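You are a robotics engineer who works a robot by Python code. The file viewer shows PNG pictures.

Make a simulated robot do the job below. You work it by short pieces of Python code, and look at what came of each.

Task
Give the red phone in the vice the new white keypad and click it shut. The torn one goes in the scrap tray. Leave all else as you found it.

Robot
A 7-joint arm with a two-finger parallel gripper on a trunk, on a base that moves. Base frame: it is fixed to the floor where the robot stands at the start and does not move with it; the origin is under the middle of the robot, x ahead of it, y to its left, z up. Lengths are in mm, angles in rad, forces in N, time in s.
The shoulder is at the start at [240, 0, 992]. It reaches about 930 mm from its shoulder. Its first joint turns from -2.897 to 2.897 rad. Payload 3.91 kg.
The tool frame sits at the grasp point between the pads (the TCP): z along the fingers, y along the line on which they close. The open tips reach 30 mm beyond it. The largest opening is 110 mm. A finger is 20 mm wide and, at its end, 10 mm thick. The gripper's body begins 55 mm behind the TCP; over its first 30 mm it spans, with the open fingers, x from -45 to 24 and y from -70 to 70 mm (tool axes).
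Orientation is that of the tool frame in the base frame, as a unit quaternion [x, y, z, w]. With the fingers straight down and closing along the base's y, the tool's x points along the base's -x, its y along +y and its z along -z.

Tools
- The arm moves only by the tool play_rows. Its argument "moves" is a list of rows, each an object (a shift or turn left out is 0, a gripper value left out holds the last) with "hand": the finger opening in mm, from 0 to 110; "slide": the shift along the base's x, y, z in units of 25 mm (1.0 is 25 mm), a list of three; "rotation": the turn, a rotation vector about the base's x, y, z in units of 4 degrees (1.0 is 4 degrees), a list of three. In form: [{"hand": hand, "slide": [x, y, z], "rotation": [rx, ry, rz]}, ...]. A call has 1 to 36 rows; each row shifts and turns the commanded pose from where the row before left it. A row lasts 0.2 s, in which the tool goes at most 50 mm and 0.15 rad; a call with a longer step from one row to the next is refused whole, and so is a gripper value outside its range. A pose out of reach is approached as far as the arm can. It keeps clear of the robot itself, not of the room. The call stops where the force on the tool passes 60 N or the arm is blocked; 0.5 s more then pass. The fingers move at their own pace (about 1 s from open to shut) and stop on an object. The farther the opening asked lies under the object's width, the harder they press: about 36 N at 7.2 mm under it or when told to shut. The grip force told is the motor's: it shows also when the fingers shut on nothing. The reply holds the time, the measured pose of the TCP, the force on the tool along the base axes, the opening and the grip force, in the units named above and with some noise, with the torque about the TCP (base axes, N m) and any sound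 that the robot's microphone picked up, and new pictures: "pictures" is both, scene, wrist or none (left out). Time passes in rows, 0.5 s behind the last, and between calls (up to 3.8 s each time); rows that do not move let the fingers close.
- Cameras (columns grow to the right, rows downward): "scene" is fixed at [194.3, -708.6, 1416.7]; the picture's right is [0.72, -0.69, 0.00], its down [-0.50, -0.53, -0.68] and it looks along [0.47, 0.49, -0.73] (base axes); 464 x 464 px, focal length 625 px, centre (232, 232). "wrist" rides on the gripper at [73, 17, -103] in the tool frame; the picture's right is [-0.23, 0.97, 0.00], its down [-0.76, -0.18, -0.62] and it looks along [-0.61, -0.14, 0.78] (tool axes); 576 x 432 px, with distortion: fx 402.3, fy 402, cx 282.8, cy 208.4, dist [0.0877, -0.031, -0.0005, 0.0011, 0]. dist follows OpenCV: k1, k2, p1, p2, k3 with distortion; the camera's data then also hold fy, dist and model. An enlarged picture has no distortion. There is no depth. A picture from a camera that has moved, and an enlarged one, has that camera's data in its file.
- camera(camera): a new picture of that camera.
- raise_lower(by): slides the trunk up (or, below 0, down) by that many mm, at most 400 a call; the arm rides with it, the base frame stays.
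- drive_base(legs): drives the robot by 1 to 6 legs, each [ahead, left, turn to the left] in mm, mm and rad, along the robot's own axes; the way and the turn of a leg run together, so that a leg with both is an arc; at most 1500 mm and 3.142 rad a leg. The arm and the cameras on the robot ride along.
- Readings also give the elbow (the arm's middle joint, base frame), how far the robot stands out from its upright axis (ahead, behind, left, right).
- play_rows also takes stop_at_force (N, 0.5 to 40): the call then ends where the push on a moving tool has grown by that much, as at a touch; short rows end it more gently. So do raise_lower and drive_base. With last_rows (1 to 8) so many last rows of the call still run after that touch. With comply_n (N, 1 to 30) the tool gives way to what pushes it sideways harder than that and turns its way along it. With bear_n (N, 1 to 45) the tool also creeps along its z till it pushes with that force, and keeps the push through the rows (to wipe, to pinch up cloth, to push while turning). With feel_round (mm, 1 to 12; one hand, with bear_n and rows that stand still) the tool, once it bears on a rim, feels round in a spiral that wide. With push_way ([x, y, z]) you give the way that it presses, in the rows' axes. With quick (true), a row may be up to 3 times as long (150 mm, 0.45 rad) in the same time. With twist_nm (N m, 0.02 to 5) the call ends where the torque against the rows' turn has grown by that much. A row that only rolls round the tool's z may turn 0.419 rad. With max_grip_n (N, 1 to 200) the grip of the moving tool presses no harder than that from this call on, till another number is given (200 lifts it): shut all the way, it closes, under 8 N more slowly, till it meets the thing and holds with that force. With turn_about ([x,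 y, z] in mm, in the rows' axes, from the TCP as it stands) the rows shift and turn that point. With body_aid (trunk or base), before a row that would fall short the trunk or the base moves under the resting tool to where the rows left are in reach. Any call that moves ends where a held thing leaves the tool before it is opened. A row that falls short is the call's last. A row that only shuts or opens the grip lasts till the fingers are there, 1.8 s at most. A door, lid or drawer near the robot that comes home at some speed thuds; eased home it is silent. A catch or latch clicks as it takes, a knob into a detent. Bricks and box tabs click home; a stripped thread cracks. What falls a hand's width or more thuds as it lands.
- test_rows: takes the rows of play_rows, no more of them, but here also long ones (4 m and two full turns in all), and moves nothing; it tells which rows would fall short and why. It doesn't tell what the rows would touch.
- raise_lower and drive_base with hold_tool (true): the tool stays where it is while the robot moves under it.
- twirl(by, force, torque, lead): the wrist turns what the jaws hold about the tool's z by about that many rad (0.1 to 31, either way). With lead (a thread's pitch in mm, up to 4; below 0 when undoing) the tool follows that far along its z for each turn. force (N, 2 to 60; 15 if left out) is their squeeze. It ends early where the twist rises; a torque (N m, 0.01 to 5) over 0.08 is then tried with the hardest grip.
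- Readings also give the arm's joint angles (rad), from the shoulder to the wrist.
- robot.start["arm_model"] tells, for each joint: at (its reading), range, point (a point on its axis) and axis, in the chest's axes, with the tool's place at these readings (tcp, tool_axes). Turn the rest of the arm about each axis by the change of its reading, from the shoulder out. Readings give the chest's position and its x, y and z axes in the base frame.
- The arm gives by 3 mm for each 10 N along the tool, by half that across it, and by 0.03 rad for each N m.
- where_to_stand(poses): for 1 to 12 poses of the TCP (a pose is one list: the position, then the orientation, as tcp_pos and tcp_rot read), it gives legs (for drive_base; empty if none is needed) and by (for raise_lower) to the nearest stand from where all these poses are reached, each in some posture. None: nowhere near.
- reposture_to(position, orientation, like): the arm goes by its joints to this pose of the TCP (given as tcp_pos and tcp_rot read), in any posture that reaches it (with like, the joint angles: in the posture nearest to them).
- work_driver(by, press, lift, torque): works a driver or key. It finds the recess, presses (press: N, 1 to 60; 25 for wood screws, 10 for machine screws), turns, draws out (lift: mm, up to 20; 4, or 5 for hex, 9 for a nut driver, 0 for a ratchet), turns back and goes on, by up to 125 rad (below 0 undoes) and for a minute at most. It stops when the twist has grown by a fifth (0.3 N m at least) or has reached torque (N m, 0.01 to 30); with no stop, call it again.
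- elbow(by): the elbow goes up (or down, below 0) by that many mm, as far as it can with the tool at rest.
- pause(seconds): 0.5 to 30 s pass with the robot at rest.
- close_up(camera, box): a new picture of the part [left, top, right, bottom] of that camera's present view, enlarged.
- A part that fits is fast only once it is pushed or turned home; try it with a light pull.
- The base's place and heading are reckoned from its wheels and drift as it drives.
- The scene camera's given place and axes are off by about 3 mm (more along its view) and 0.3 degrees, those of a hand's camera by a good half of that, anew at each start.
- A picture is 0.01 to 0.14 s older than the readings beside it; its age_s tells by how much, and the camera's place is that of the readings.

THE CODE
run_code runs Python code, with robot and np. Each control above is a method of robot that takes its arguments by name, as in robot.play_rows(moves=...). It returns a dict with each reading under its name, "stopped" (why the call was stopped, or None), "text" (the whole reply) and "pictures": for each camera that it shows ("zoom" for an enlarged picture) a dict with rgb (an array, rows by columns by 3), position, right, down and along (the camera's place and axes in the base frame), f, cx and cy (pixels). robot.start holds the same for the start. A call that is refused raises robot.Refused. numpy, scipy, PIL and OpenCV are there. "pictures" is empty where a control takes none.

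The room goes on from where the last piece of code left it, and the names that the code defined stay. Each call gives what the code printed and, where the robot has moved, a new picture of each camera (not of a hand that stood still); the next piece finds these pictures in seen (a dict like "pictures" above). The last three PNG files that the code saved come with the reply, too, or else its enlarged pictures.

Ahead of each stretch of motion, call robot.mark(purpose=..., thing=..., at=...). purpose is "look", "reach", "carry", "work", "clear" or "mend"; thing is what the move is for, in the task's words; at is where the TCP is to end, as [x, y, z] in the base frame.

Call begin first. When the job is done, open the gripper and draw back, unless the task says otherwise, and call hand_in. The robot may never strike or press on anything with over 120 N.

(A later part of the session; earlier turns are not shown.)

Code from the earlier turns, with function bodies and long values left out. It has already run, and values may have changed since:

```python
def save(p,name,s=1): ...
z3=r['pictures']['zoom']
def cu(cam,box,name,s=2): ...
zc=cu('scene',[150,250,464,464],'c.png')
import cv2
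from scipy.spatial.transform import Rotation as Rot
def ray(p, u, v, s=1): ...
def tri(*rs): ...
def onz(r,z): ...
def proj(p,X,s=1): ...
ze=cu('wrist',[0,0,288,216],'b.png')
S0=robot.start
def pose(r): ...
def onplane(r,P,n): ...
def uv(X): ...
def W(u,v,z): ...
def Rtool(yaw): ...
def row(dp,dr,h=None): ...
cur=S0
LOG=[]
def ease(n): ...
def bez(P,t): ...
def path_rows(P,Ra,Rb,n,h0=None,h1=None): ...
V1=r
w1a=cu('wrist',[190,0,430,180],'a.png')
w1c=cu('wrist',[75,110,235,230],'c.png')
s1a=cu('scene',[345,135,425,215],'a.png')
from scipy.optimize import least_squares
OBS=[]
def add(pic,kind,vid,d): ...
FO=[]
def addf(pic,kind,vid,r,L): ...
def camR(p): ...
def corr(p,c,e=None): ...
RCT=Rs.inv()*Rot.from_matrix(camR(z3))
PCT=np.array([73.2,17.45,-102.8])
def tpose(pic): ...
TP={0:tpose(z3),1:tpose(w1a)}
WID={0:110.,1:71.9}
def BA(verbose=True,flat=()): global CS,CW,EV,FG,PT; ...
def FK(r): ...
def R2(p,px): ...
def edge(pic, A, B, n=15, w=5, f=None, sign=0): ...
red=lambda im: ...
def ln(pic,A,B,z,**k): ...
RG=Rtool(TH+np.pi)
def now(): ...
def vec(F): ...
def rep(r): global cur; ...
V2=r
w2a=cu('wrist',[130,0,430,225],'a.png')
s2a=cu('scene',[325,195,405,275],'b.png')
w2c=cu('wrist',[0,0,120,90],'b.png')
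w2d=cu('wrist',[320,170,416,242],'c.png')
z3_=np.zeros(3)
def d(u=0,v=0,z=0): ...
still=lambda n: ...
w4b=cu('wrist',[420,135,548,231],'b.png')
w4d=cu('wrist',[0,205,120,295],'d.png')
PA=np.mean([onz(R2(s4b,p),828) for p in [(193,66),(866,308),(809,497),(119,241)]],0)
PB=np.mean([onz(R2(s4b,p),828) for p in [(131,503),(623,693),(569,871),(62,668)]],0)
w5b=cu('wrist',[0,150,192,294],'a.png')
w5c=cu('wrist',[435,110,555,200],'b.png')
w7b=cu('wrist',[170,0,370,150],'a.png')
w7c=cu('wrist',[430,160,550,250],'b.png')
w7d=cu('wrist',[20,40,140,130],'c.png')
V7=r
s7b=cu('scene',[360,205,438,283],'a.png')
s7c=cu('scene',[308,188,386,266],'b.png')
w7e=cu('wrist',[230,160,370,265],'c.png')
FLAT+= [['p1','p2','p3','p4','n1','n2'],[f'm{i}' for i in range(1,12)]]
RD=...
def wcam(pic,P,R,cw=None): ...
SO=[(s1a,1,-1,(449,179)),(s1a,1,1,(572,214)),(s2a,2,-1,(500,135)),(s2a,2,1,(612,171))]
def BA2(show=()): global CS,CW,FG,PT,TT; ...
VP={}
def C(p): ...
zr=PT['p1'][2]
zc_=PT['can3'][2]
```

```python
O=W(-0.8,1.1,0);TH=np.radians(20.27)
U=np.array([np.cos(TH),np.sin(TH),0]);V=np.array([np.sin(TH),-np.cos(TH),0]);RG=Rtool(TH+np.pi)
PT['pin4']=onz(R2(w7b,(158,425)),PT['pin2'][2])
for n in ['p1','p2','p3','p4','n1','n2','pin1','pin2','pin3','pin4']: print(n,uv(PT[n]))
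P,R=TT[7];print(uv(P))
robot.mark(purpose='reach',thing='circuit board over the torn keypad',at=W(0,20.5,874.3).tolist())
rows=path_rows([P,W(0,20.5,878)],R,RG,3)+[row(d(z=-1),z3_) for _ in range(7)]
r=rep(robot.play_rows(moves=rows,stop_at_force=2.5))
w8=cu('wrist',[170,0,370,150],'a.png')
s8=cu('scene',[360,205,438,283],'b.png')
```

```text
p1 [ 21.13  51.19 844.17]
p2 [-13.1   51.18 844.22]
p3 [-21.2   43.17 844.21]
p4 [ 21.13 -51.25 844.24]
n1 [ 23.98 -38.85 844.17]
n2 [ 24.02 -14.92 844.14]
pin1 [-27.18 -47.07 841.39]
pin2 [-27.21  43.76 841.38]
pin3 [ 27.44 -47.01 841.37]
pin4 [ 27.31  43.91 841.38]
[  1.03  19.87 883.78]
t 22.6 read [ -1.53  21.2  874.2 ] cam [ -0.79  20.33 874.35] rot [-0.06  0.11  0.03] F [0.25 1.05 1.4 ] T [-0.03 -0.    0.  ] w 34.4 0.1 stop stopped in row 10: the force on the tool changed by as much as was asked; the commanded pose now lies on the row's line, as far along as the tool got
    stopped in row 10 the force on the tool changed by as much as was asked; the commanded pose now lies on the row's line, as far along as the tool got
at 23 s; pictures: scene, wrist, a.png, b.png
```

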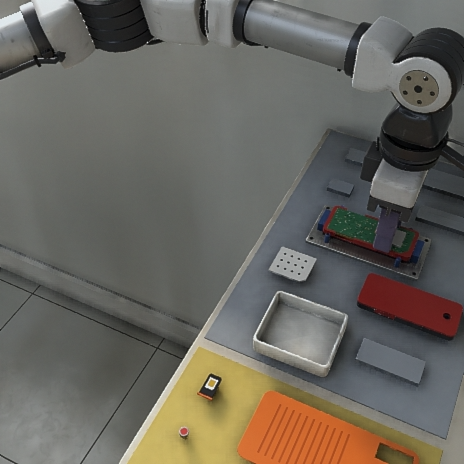

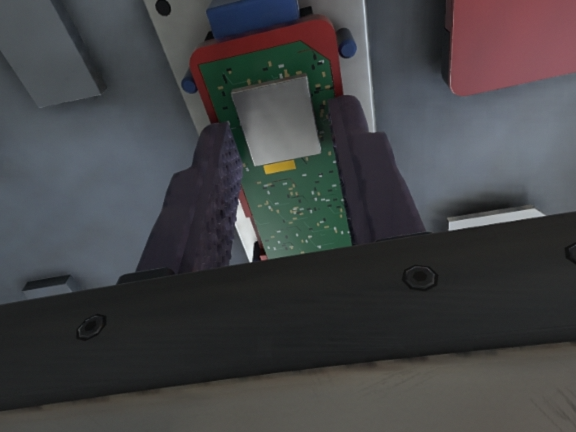

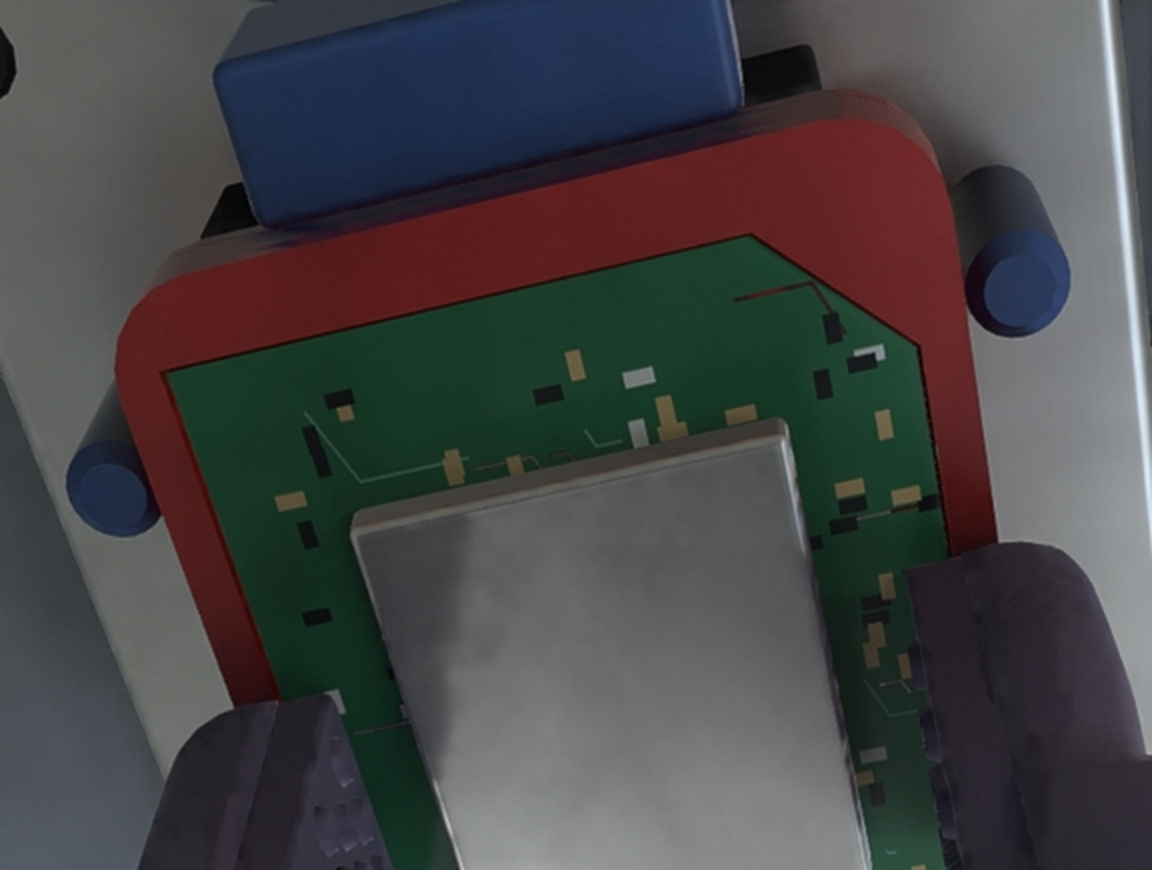

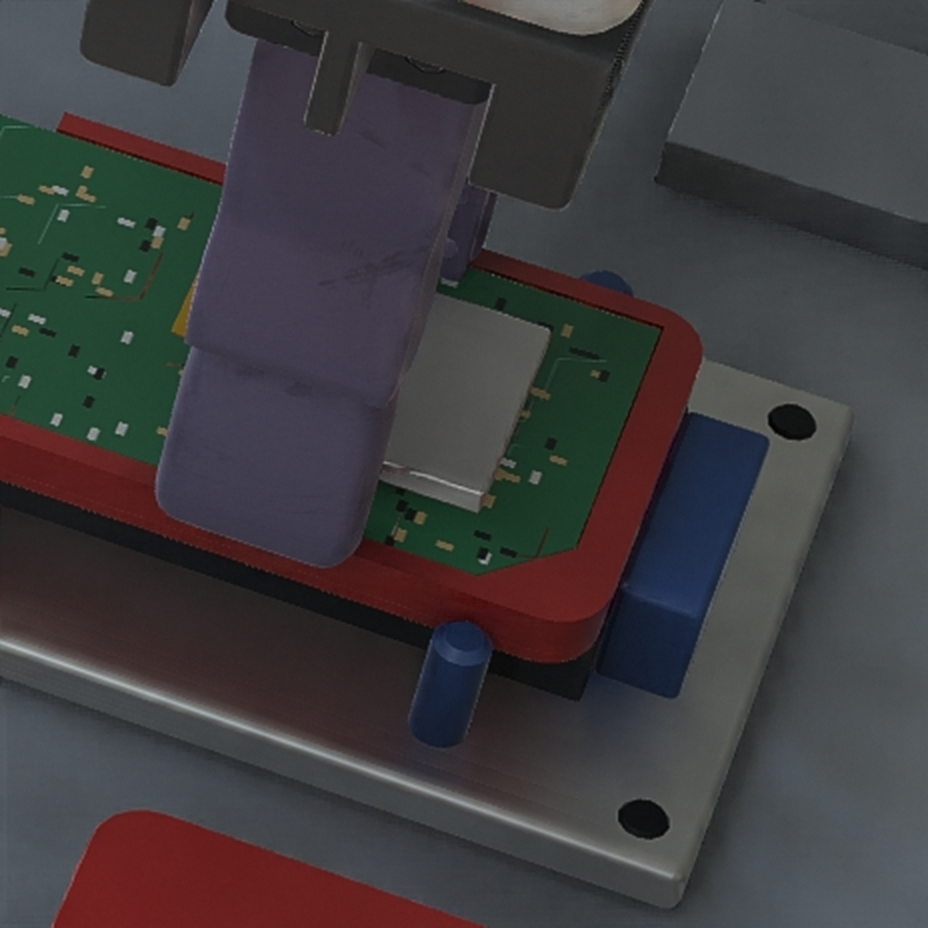

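```python
import time
REF={}
def addref(pic,names):
    for n in names: REF.setdefault(n,[]).append(C(pic))
addref(w7b,['pin2','pin4','p1','p2','p3']);addref(w7e,['pin3','n1','n2']);addref(w7d,['C1','C4']);addref(w2c,['C1','C4'])
addref(w4d,['F2','F3']);addref(w5b,['h4']);addref(w5c,['B1','B4']);addref(w2d,['h1','pin1']);addref(w1c,['E3','E4','E1'])
addref(w4b,['d3','d11','d8','d5'])
def Hplane(a,b,X,s=4):
    Q=np.array([X+d(i*s,j*s) for i,j in[(-1,-1),(1,-1),(1,1),(-1,1)]])
    return cv2.getPerspectiveTransform(proj(a,Q).astype(np.float32),proj(b,Q).astype(np.float32))
def grad(im):
    g=cv2.GaussianBlur(np.log(im.astype(np.float32)+20),(0,0),1.5)
    return np.sqrt((cv2.Sobel(g,-1,1,0)**2+cv2.Sobel(g,-1,0,1)**2).sum(2))
def match(ref,q,X,rad=3.3,srch=2.5):
    px=proj(q,X)[0];sc=q['f']/np.linalg.norm(X-q['position']);h=int(rad*sc);s=int(srch*sc)
    Hh,Ww=q['rgb'].shape[:2]
    wp=cv2.warpPerspective(ref['rgb'].astype(np.uint8),Hplane(ref,q,X),(Ww,Hh),flags=cv2.INTER_CUBIC,borderMode=cv2.BORDER_REPLICATE)
    pad=h+s+5;A=np.pad(grad(wp),pad);B=np.pad(grad(q['rgb']),pad);x,y=np.round(px).astype(int)+pad
    if not(0<=px[0]<Ww and 0<=px[1]<Hh): return None,0
    m=cv2.matchTemplate(B[y-h-s:y+h+s+1,x-h-s:x+h+s+1],A[y-h:y+h+1,x-h:x+h+1],cv2.TM_CCOEFF_NORMED)
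    j,i=np.unravel_index(m.argmax(),m.shape)
    if not(0<i<2*s and 0<j<2*s): return None,0
    sub=lambda a,b,c:(a-c)/(2*(a-2*b+c))
    return px+[i-s+sub(*m[j,i-1:i+2]),j-s+sub(*m[j-1:j+2,i])],m[j,i]
def zoom_at(cam,px,w=120):
    Ww,Hh=(576,432) if cam=='wrist' else (464,464);h=w*Hh/Ww
    x=float(np.clip(px[0]-w/2,0,Ww-w));y=float(np.clip(px[1]-h/2,0,Hh-h))
    return robot.close_up(camera=cam,box=[int(x),int(y),int(x+w),int(y+h)])['pictures']['zoom']
def locate(names=None,thr=0.7,verbose=True):
    full=robot.camera(camera='wrist')['pictures']['wrist'];Pc,Rc=tpose(full);Pr,Rr=pose(cur)
    P0=(Pc+Pr)/2;R0_=Rot.from_rotvec((Rr*Rc.inv()).as_rotvec()/2)*Rc;ob=[]
    for n in (names or REF):
        px=proj(wcam(full,P0,R0_),PT[n])[0]
        if not(4<px[0]<572 and 4<px[1]<300-px[0]*0.16): continue
        z=zoom_at('wrist',px);q=wcam(z,P0,R0_)
        best=max((match(rf,q,PT[n]) for rf in REF[n]),key=lambda t:t[1])
        if best[1]>thr: ob.append((n,z,best[0],best[1]))
    def ps(x): return P0+x[:3],Rot.from_rotvec(x[3:]/1000)*R0_
    def res(x): return np.concatenate([x[:3]/.6,x[3:]/1.0]+[(proj(wcam(z,*ps(x)),PT[n])[0]-px)/0.8 for n,z,px,_ in ob])
    s=least_squares(res,np.zeros(6),loss='soft_l1');s=least_squares(res,s.x,loss='cauchy',f_scale=1.5);P,R=ps(s.x)
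    VP[tuple(np.round(full['position'],1))]=(P,R)
    if verbose:
        print(' '.join('%s(%.2f %.1f)'%(o[0],o[3],np.linalg.norm(e)*.8) for o,e in zip(ob,s.fun[6:].reshape(-1,2))))
        print('LOC',uv(P),'rot deg',vec(np.degrees((R*RG.inv()).as_rotvec())),'shift',vec(s.x[:3]))
    return P,R
t0=time.time();P,R=locate();print(time.time()-t0)
save(w8,'a.png',.5)
```

```text
Traceback (most recent call last):
  File "code28", line 46, in <module>
    t0=time.time();P,R=locate();print(time.time()-t0)
                       ~~~~~~^^
  File "code28", line 33, in locate
    px=proj(wcam(full,P0,R0_),PT[n])[0]
                              ~~^^^
KeyError: 'E4'
at 23 s; pictures: 107_zoom.png, 108_zoom.png, 109_zoom.png
```

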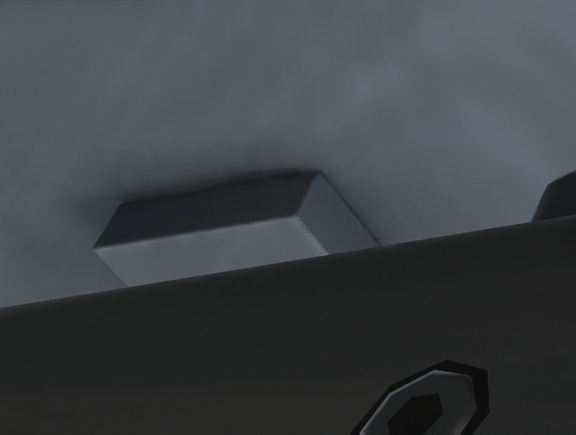

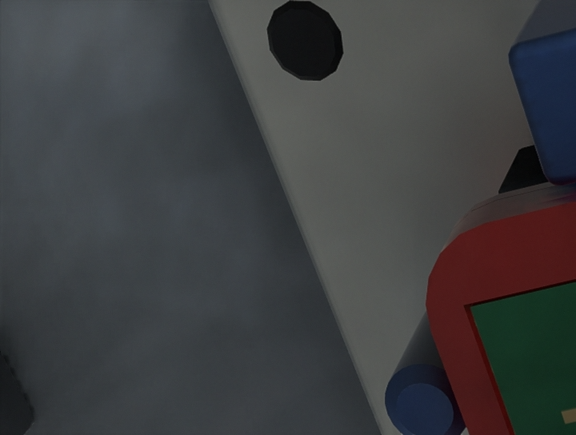

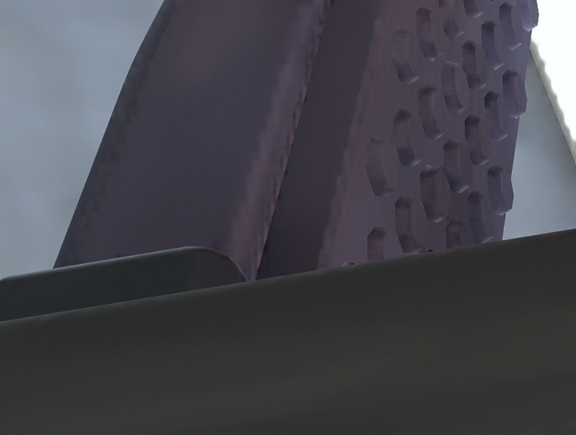

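```python
REF.pop('E4')
t0=time.time();P,R=locate();print(time.time()-t0)
save(w8,'a.png',.3)
```

```text
pin2(0.98 0.2) pin4(0.96 0.6) p1(0.99 0.5) p2(0.96 0.4) p3(0.97 0.1) n1(0.76 0.3) n2(0.96 0.4) C1(0.87 0.3) C4(0.96 0.5) F2(0.95 0.6) F3(0.97 0.1) h4(0.88 0.8)
LOC [ -0.36  20.43 874.56] rot deg [-0.06  0.07  0.09] shift [ 0.79 -0.33  0.28]
8.800618171691895
at 23 s; pictures: a.png
```

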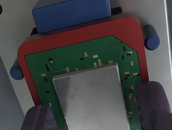

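```python
robot.mark(purpose='reach',thing='circuit board over the torn keypad',at=W(0,20.5,874.8).tolist())
r=rep(robot.play_rows(moves=[row(d(0.25,0,0.35),z3_),row(z3_,z3_,16)]+still(2),max_grip_n=16))
B0=locate()
w9=cu('wrist',[130,0,430,225],'a.png');w9b=cu('wrist',[170,0,370,150],'d.png');w9c=cu('wrist',[230,160,370,265],'d.png')
save(w9,'a.png',2);save(w9c,'b.png',1);save(w9b,'c.png',1)
```

```text
t 24.1 read [ -1.09  21.46 874.4 ] cam [  0.76  19.9  873.98] rot [ 0.31 -0.05 -0.05] F [-0.5   0.77  0.2 ] T [-0.    0.03 -0.04] w 25.2 13.0 stop None
    mean force [ 0.4  -0.18  0.3 ]
pin2(0.98 0.7) pin4(0.95 0.5) p1(0.96 0.9) p2(0.96 0.6) p3(0.92 1.3) n1(0.70 1.7) C1(0.89 0.2) C4(0.96 0.3) F2(0.94 0.6) F3(0.95 0.3) h4(0.86 1.0)
LOC [  0.06  20.65 874.77] rot deg [ 0.37 -0.11  0.05] shift [ 0.22 -0.03  0.58]
at 24 s; pictures: scene, wrist, a.png, b.png, c.png
```

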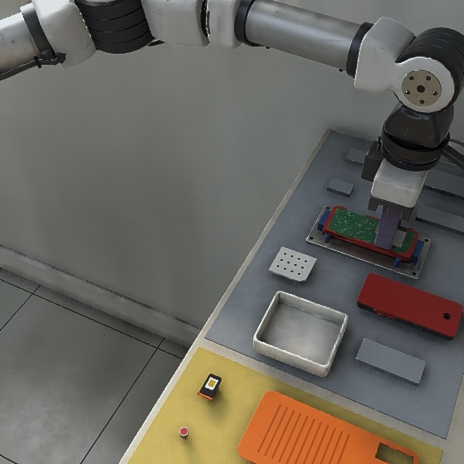

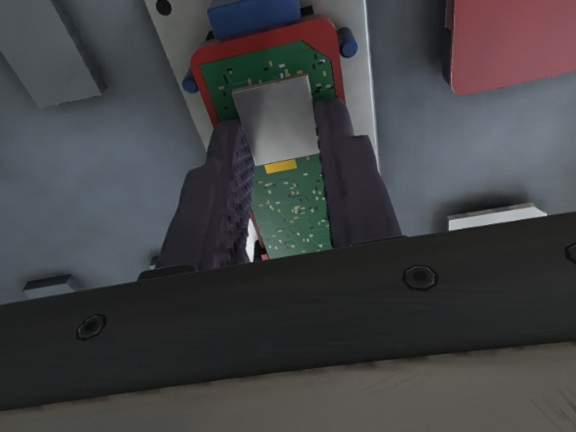

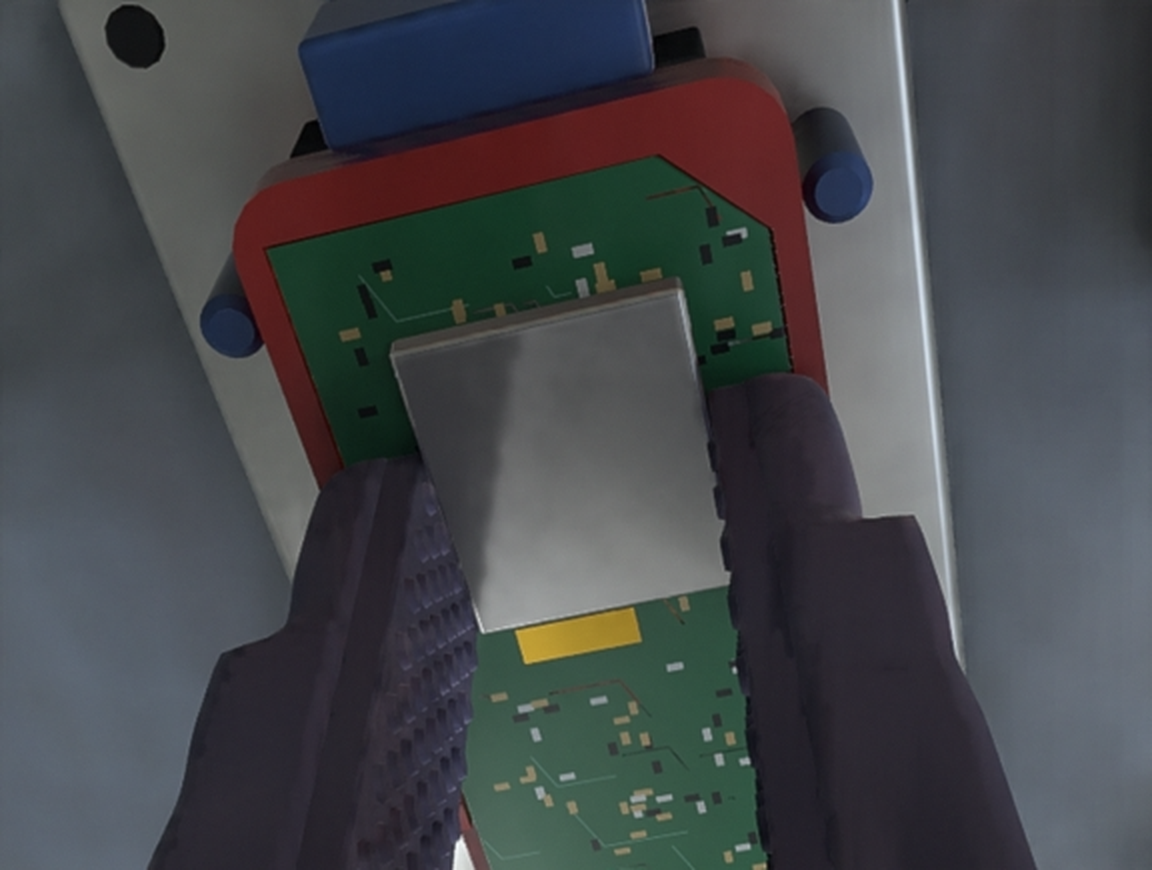

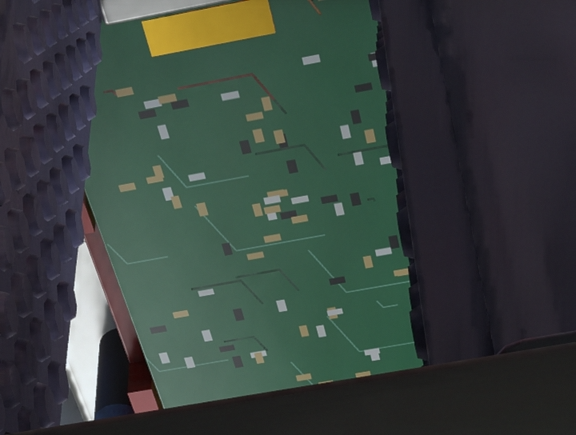

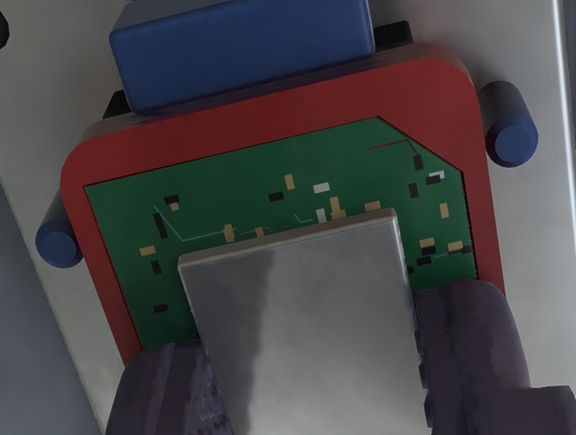

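```python
robot.mark(purpose='carry',thing='circuit board',at=(PB+d(0,18,32.5)).tolist())
r=rep(robot.play_rows(moves=[row(d(z=x),z3_) for x in (1.5,2.5,3,4,4)],stop_at_force=10))
w10=cu('wrist',[130,0,430,225],'a.png')
s10=cu('scene',[315,185,425,295],'b.png')
```

```text
t 25.5 read [ -1.26  20.76 890.  ] cam [  0.73  20.33 890.46] rot [ 0.38 -0.09 -0.  ] F [-0.34 -0.23  0.1 ] T [0.01 0.03 0.  ] w 25.2 13.5 stop None
at 26 s; pictures: scene, wrist, a.png, b.png
```

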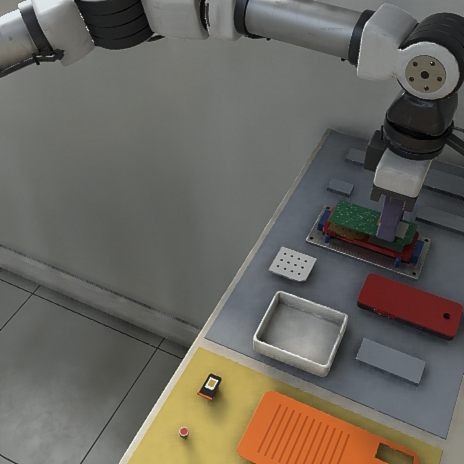

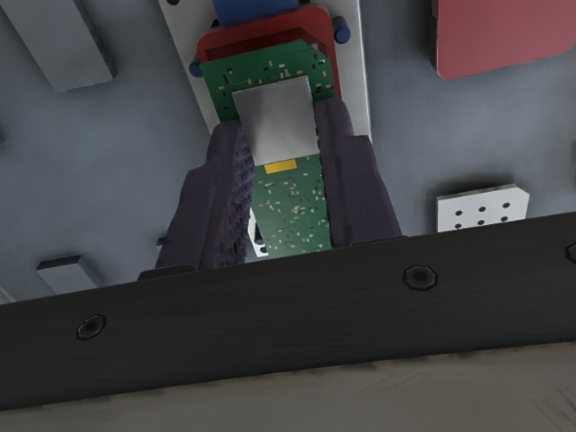

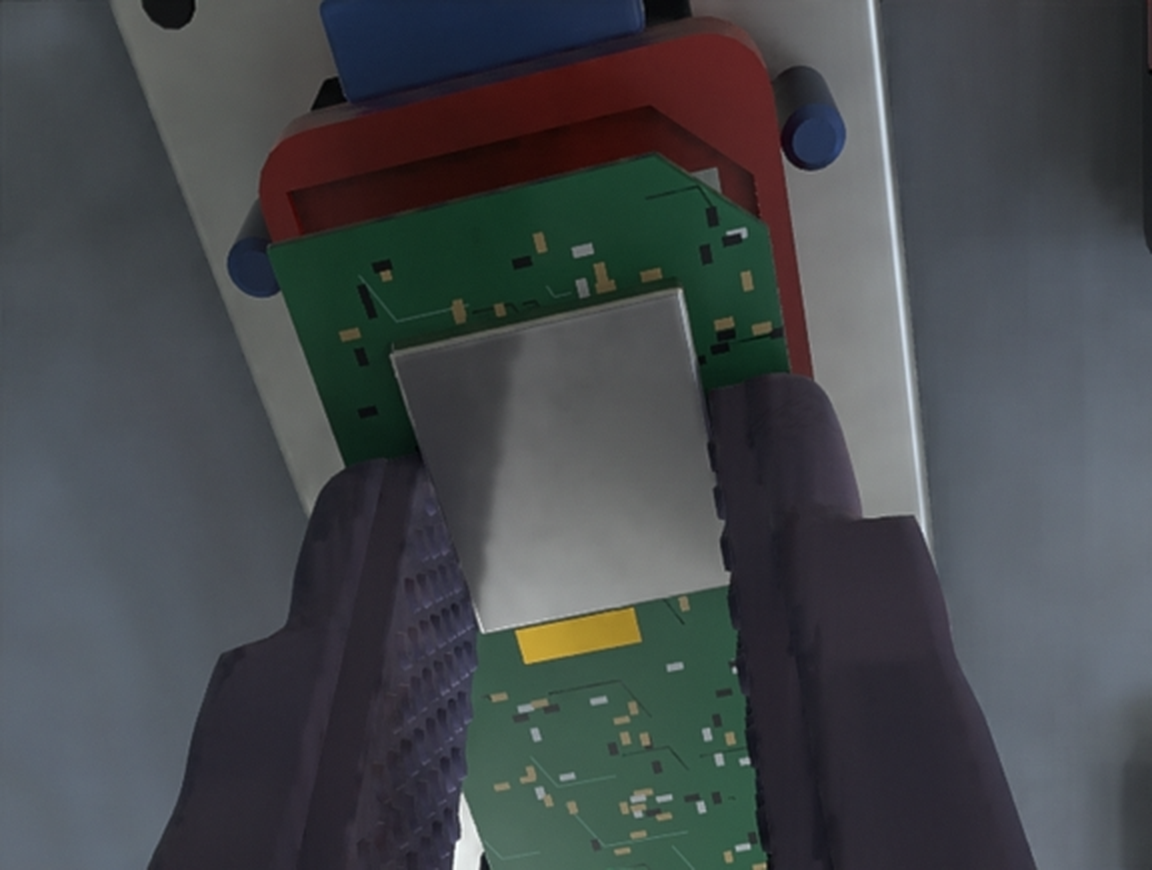

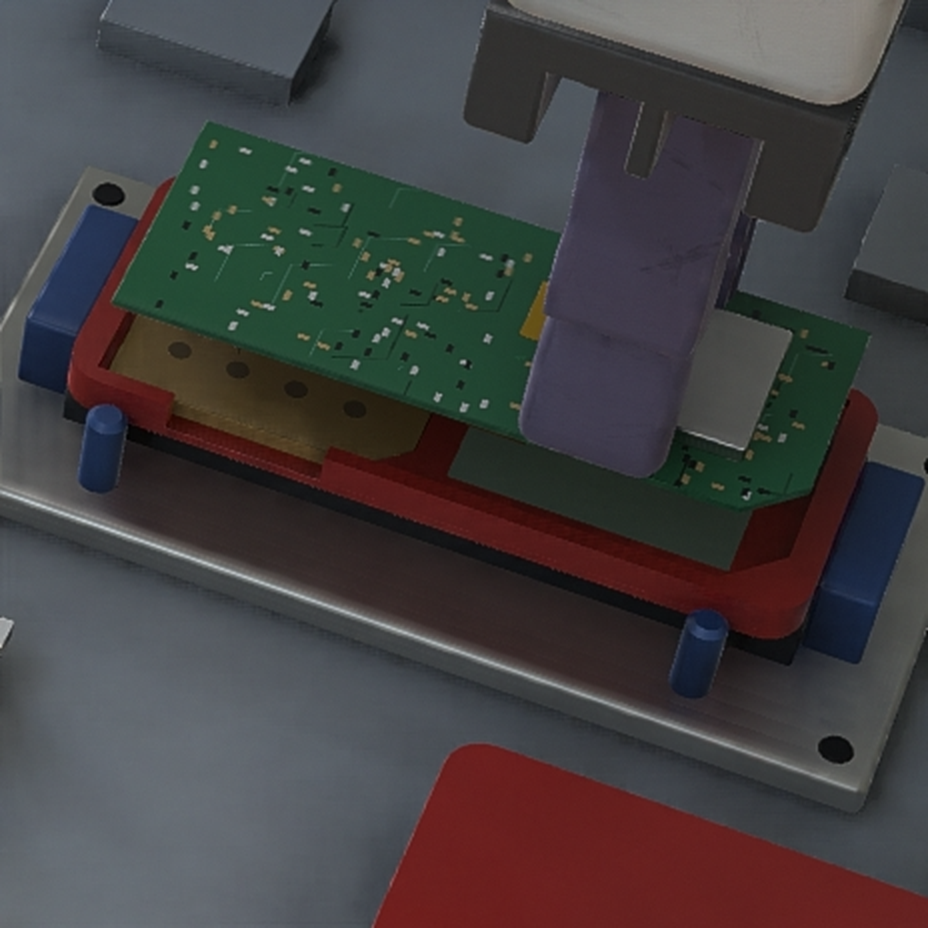

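```python
s10b=cu('scene',[245,275,361,391],'a.png')
print(uv(PB),uv(PA))
for z in (842,846,850):
    print(z)
    print(' w0',[uv(onz(R2(ze,p),z))[:2] for p in [(100,392),(130,625),(330,676),(340,415)]])
    print(' s ',[uv(onz(R2(zc,p),z))[:2] for p in [(420,603),(558,562),(480,447),(340,487)]])
w10b=cu('wrist',[170,0,370,150],'b.png')
P,R=locate()
save(s10b,'a.png',2);save(w10b,'b.png',2)
```

```text
[-159.14   74.21  828.  ] [-84.41  74.1  828.  ]
842
 w0 [array([-210.04,  -27.31]), array([-170.53,   16.72]), array([-135.58,  -10.97]), array([-178.84,  -65.62])]
 s  [array([-207.99,  -20.99]), array([-169.82,   17.67]), array([-133.58,  -26.61]), array([-174.29,  -67.31])]
846
 w0 [array([-210.08,  -30.46]), array([-171.04,   13.04]), array([-136.51,  -14.31]), array([-179.25,  -68.31])]
 s  [array([-210.43,  -20.3 ]), array([-172.53,   18.1 ]), array([-136.54,  -25.88]), array([-176.97,  -66.3 ])]
850
 w0 [array([-210.11,  -33.61]), array([-171.55,    9.36]), array([-137.44,  -17.66]), array([-179.66,  -70.99])]
 s  [array([-212.87,  -19.6 ]), array([-175.24,   18.52]), array([-139.5 ,  -25.15]), array([-179.65,  -65.28])]
pin2(0.99 0.8) p1(0.81 0.5) p2(0.79 1.4) pin3(0.73 1.5) C1(0.84 0.4) C4(0.98 0.2) F2(0.95 0.4) F3(0.97 0.2) d3(0.98 0.1) d11(0.98 0.2)
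LOC [ -0.18  20.81 889.89] rot deg [ 0.37 -0.12  0.05] shift [ 0.08  0.27 -0.34]
at 26 s; pictures: a.png, b.png
```

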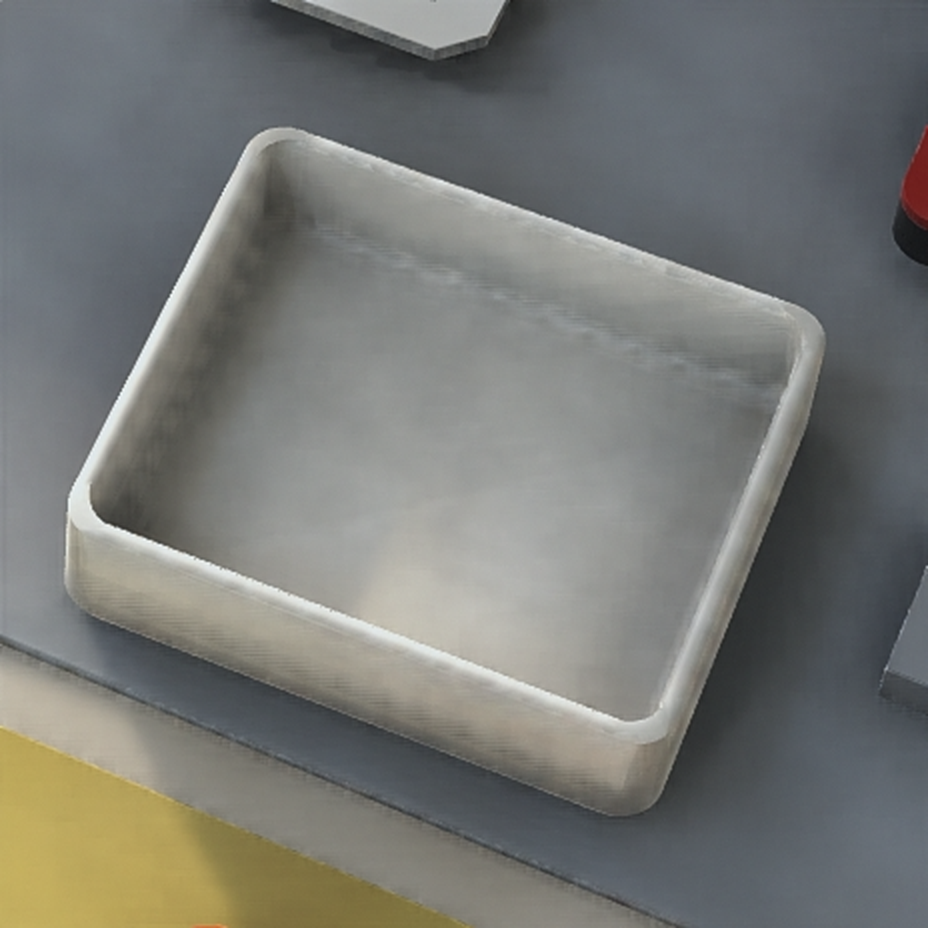

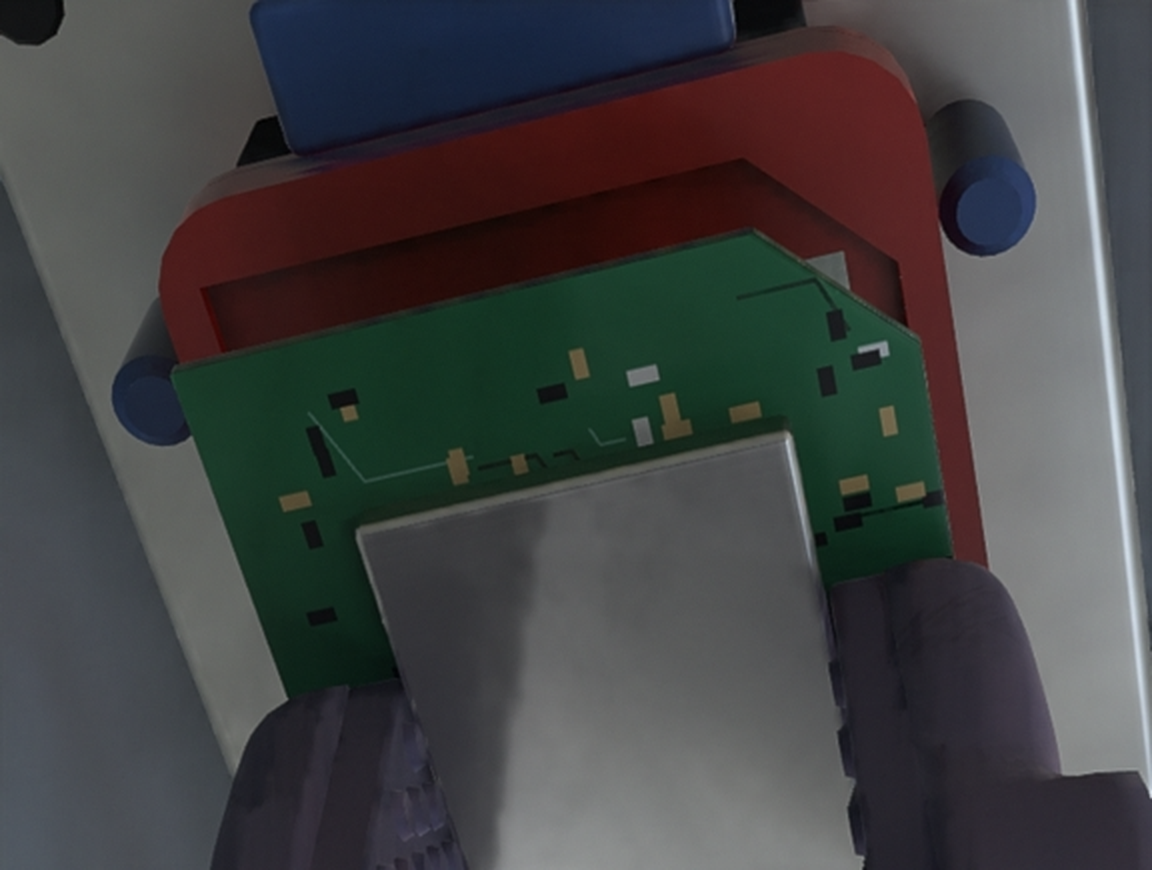

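```python
tgt=W(-159.1,98.6,867)
rows=path_rows([P,P+d(-20,15,15),tgt+d(z=55),tgt],R,B0[1],12)
print(robot.test_rows(moves=rows)['text'])
robot.mark(purpose='carry',thing='circuit board',at=W(-159.1,98.6,862).tolist())
r=rep(robot.play_rows(moves=rows))
r=rep(robot.play_rows(moves=[row(d(z=-1),z3_) for _ in range(10)],stop_at_force=2))
w11=cu('wrist',[130,0,430,225],'a.png')
s11=cu('scene',[330,295,446,411],'b.png')
```

```text
every row is in reach
t 28.2 read [-158.59   99.53  867.4 ] cam [-158.01   98.45  865.48] rot [ 0.39 -0.07 -0.01] F [-0.17  0.47  0.5 ] T [-0.03  0.01  0.04] w 25.2 12.8 stop None
t 30.5 read [-157.47  100.8   861.  ] cam [-158.8    98.54  860.31] rot [ 0.4  -0.05  0.01] F [ 0.16 -0.15 -0.4 ] T [-0.03  0.03 -0.03] w 25.2 13.1 stop stopped in row 9: the force on the tool changed by as much as was asked; the commanded pose now lies on the row's line, as far along as the tool got
    stopped in row 9 the force on the tool changed by as much as was asked; the commanded pose now lies on the row's line, as far along as the tool got
at 30 s; pictures: scene, wrist, a.png, b.png
```

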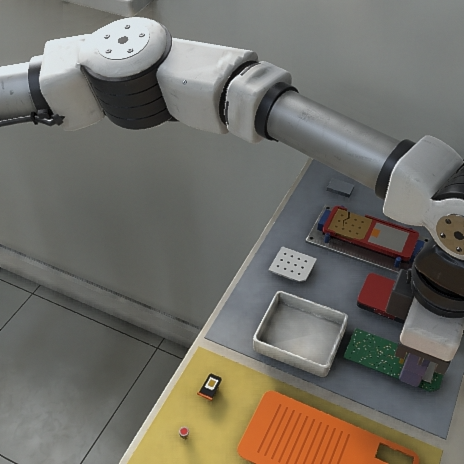

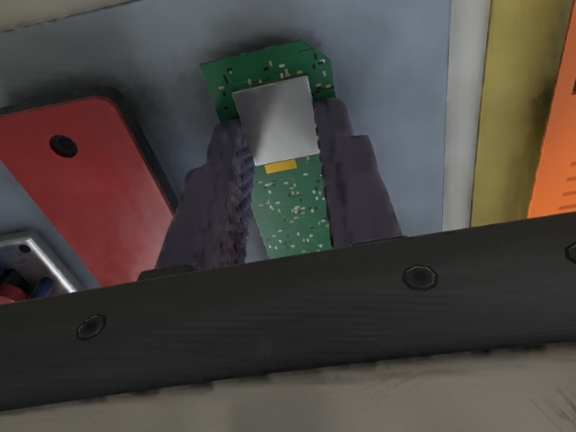

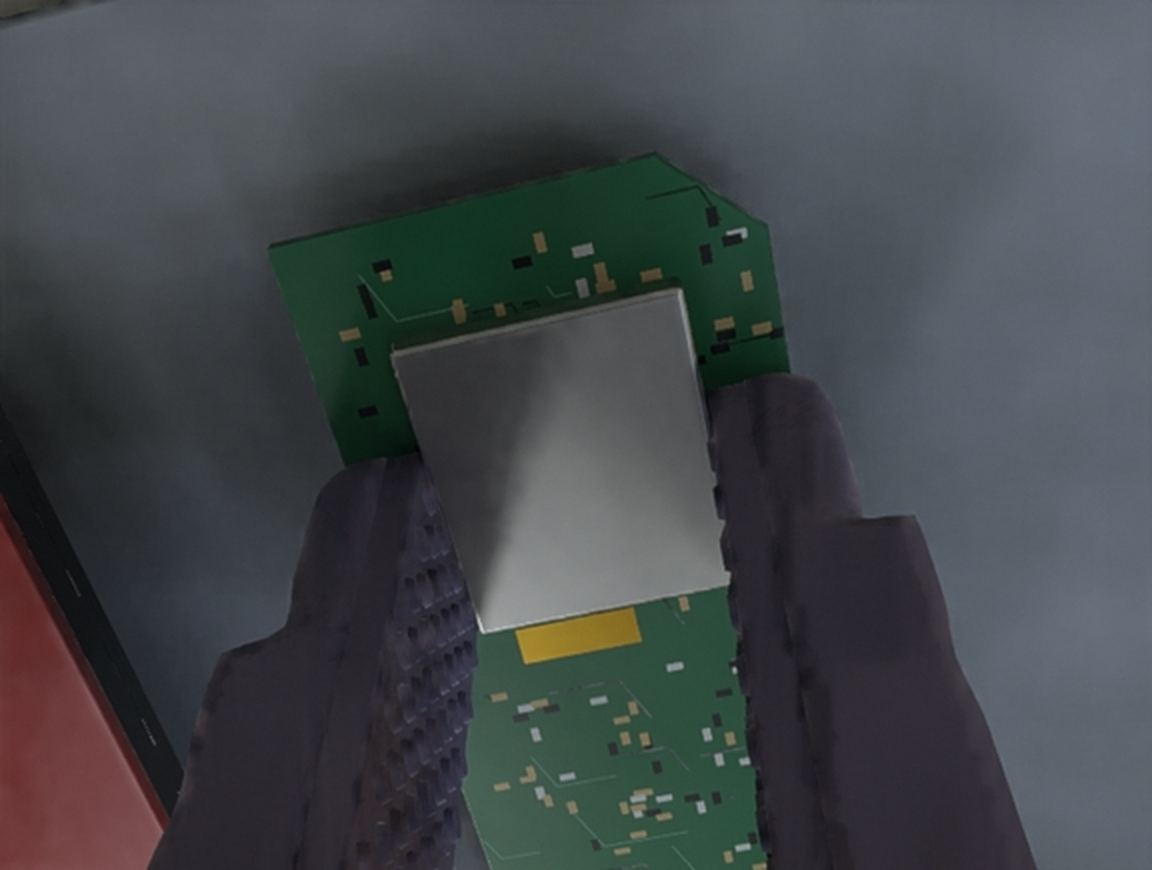

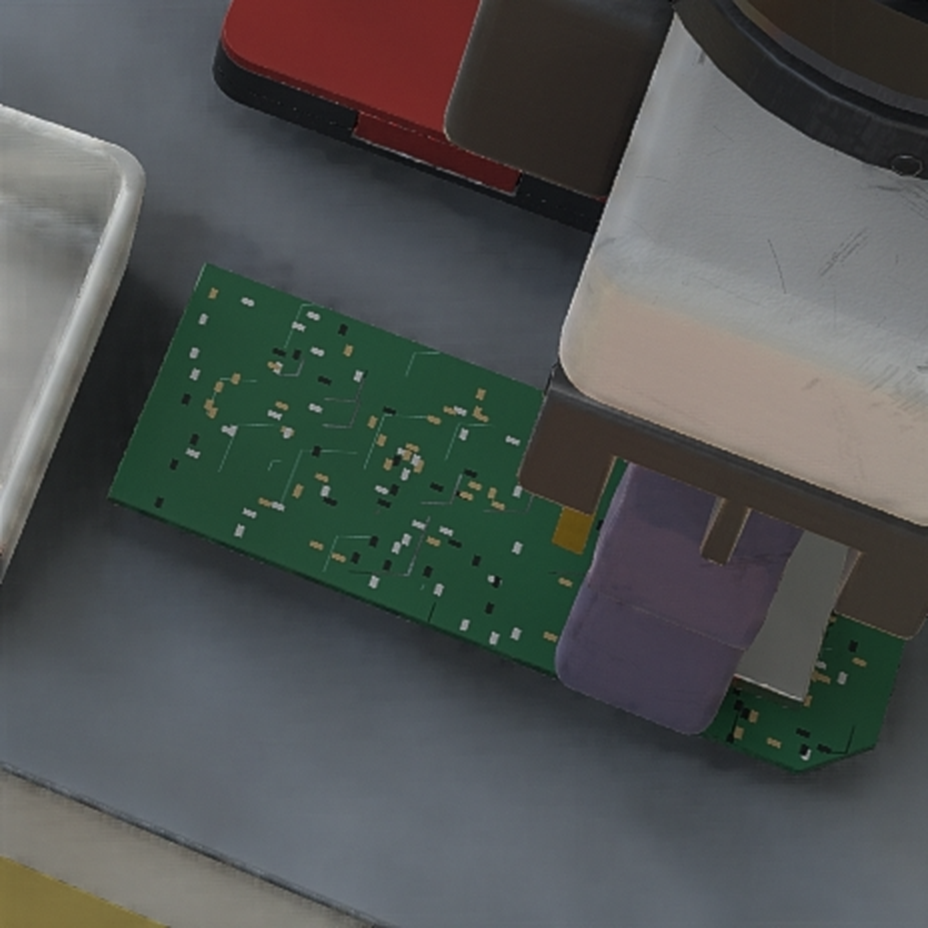

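```python
def est():
    Pc,Rc=now();Pr,Rr=pose(cur);return (Pc+Pr)/2,Rot.from_rotvec((Rr*Rc.inv()).as_rotvec()/2)*Rc
BB=est()
s11b=cu('scene',[315,188,393,266],'a.png')
s11c=cu('scene',[355,200,433,278],'b.png')
```

```text
at 30 s; pictures: a.png, b.png
```

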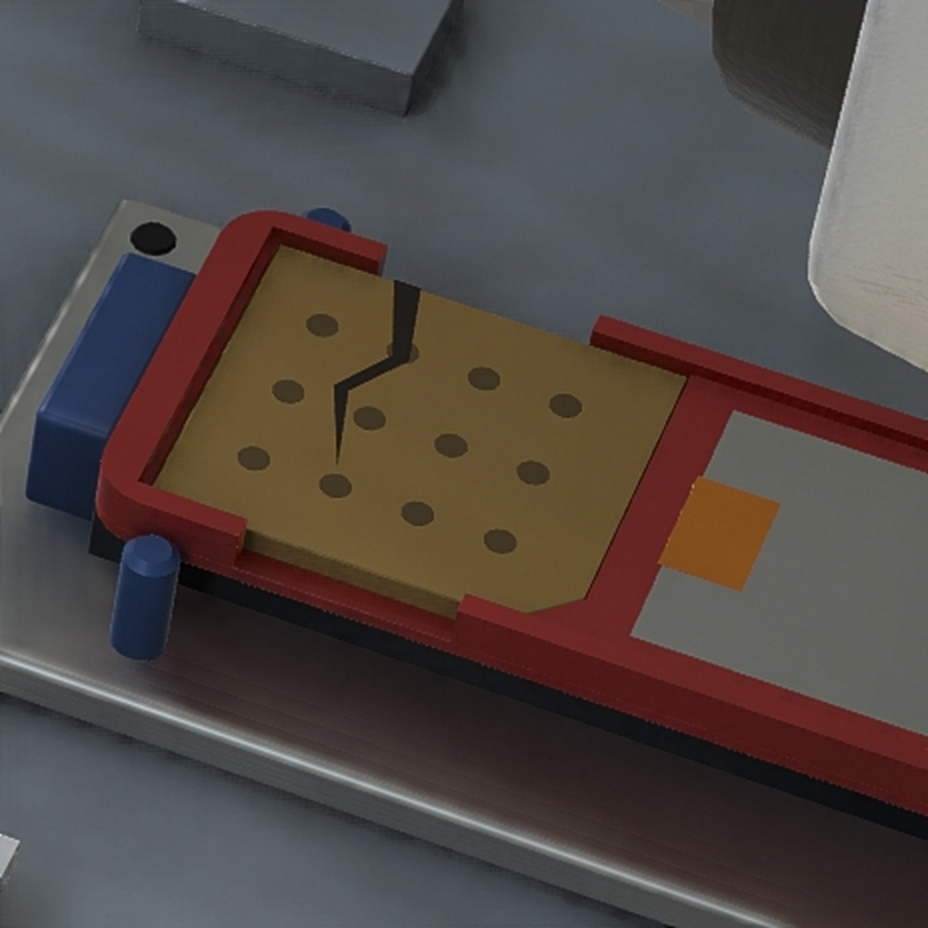

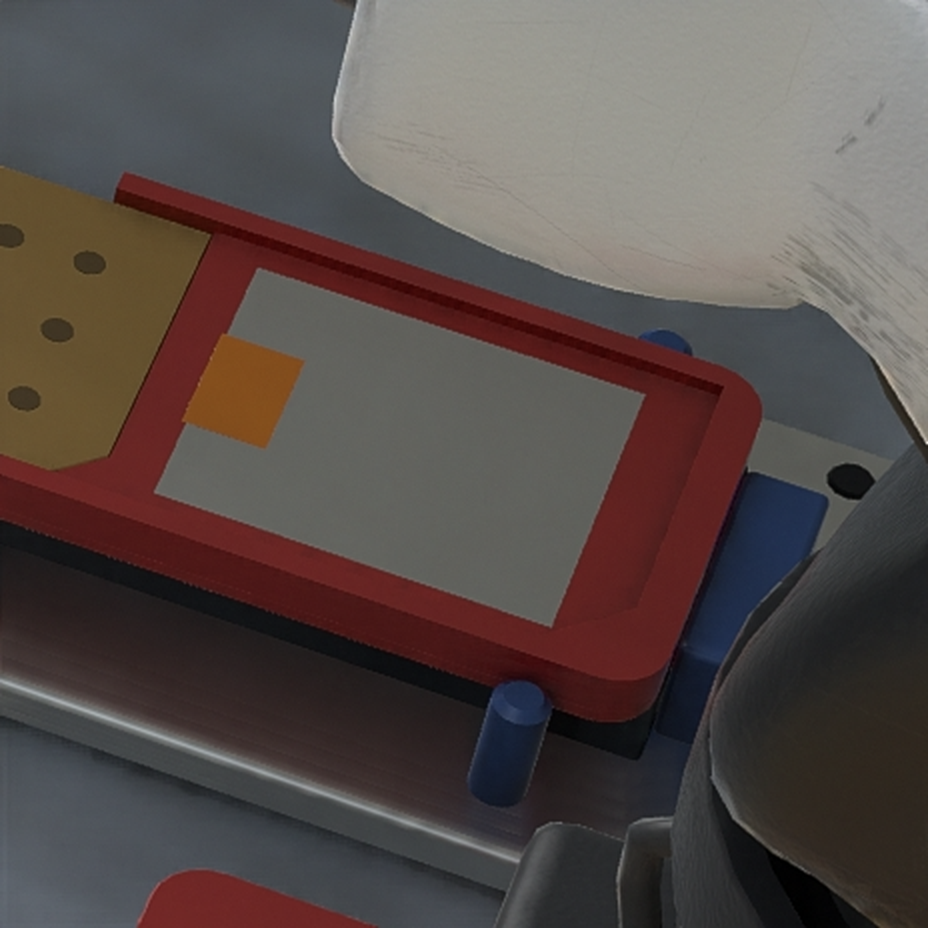

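```python
for n,px in [('d0',(322,325)),('d3',(566,405.5)),('d8',(253.5,458)),('d11',(500,541)),('k1',(283,246)),('k3',(688,375)),('k4',(584,598))]: print(n,uv(onz(R2(s11b,px),842.4)))
print(uv(onplane(R2(s11b,(350,563)),W(-21,0,0),U)),uv(onplane(R2(s11b,(350,582)),W(-21,0,0),U)))
robot.mark(purpose='clear',thing='circuit board',at=(BB[0]+d(z=25)).tolist())
r=rep(robot.play_rows(moves=[row(z3_,z3_,34)]))
w12=cu('wrist',[130,0,430,225],'a.png')
P,R=est()
tgt=W(0,-26.9,879)
rows=path_rows([P,P+d(z=55),tgt+d(z=40),tgt],R,RG,14)
for x in rows[4:]: x['hand']=50.
robot.mark(purpose='reach',thing='torn keypad',at=W(0,-26.9,870.8).tolist())
r=rep(robot.play_rows(moves=rows))
P,R=locate()
s13=cu('scene',[330,295,446,411],'b.png')
w13=cu('wrist',[130,0,430,225],'a.png')
```

```text
d0 [ 11.1  -41.74 842.4 ]
d3 [ 11.07 -14.34 842.4 ]
d8 [-10.93 -41.72 842.4 ]
d11 [-10.96 -14.42 842.4 ]
k1 [ 20.72 -49.56 842.4 ]
k3 [ 21.19  -4.   842.4 ]
k4 [-14.89  -3.99 842.4 ]
[-21.   -27.51 842.54] [-21.   -27.13 839.78]
t 31.5 read [-157.47  100.8   861.  ] cam [-158.76   98.45  860.31] rot [ 0.4  -0.04  0.02] F [ 0.27 -0.43 -0.7 ] T [-0.02 -0.02  0.01] w 34.0 0.1 stop None
    mean force [-0.06 -0.18  0.06]
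t 34.7 read [  0.67 -27.77 878.4 ] cam [ -1.18 -28.82 878.78] rot [0.14 0.01 0.03] F [ 0.29  0.96 -1.1 ] T [ 0.05 -0.02  0.02] w 49.8 0.1 stop None
n2(0.82 0.9) F3(0.86 0.6) d3(1.00 0.2) d11(0.98 0.2) d8(1.00 0.2) d5(1.00 0.2)
LOC [ -0.38 -28.03 878.99] rot deg [0.15 0.05 0.05] shift [-0.13  0.27  0.4 ]
at 35 s; pictures: scene, wrist, b.png, a.png
```

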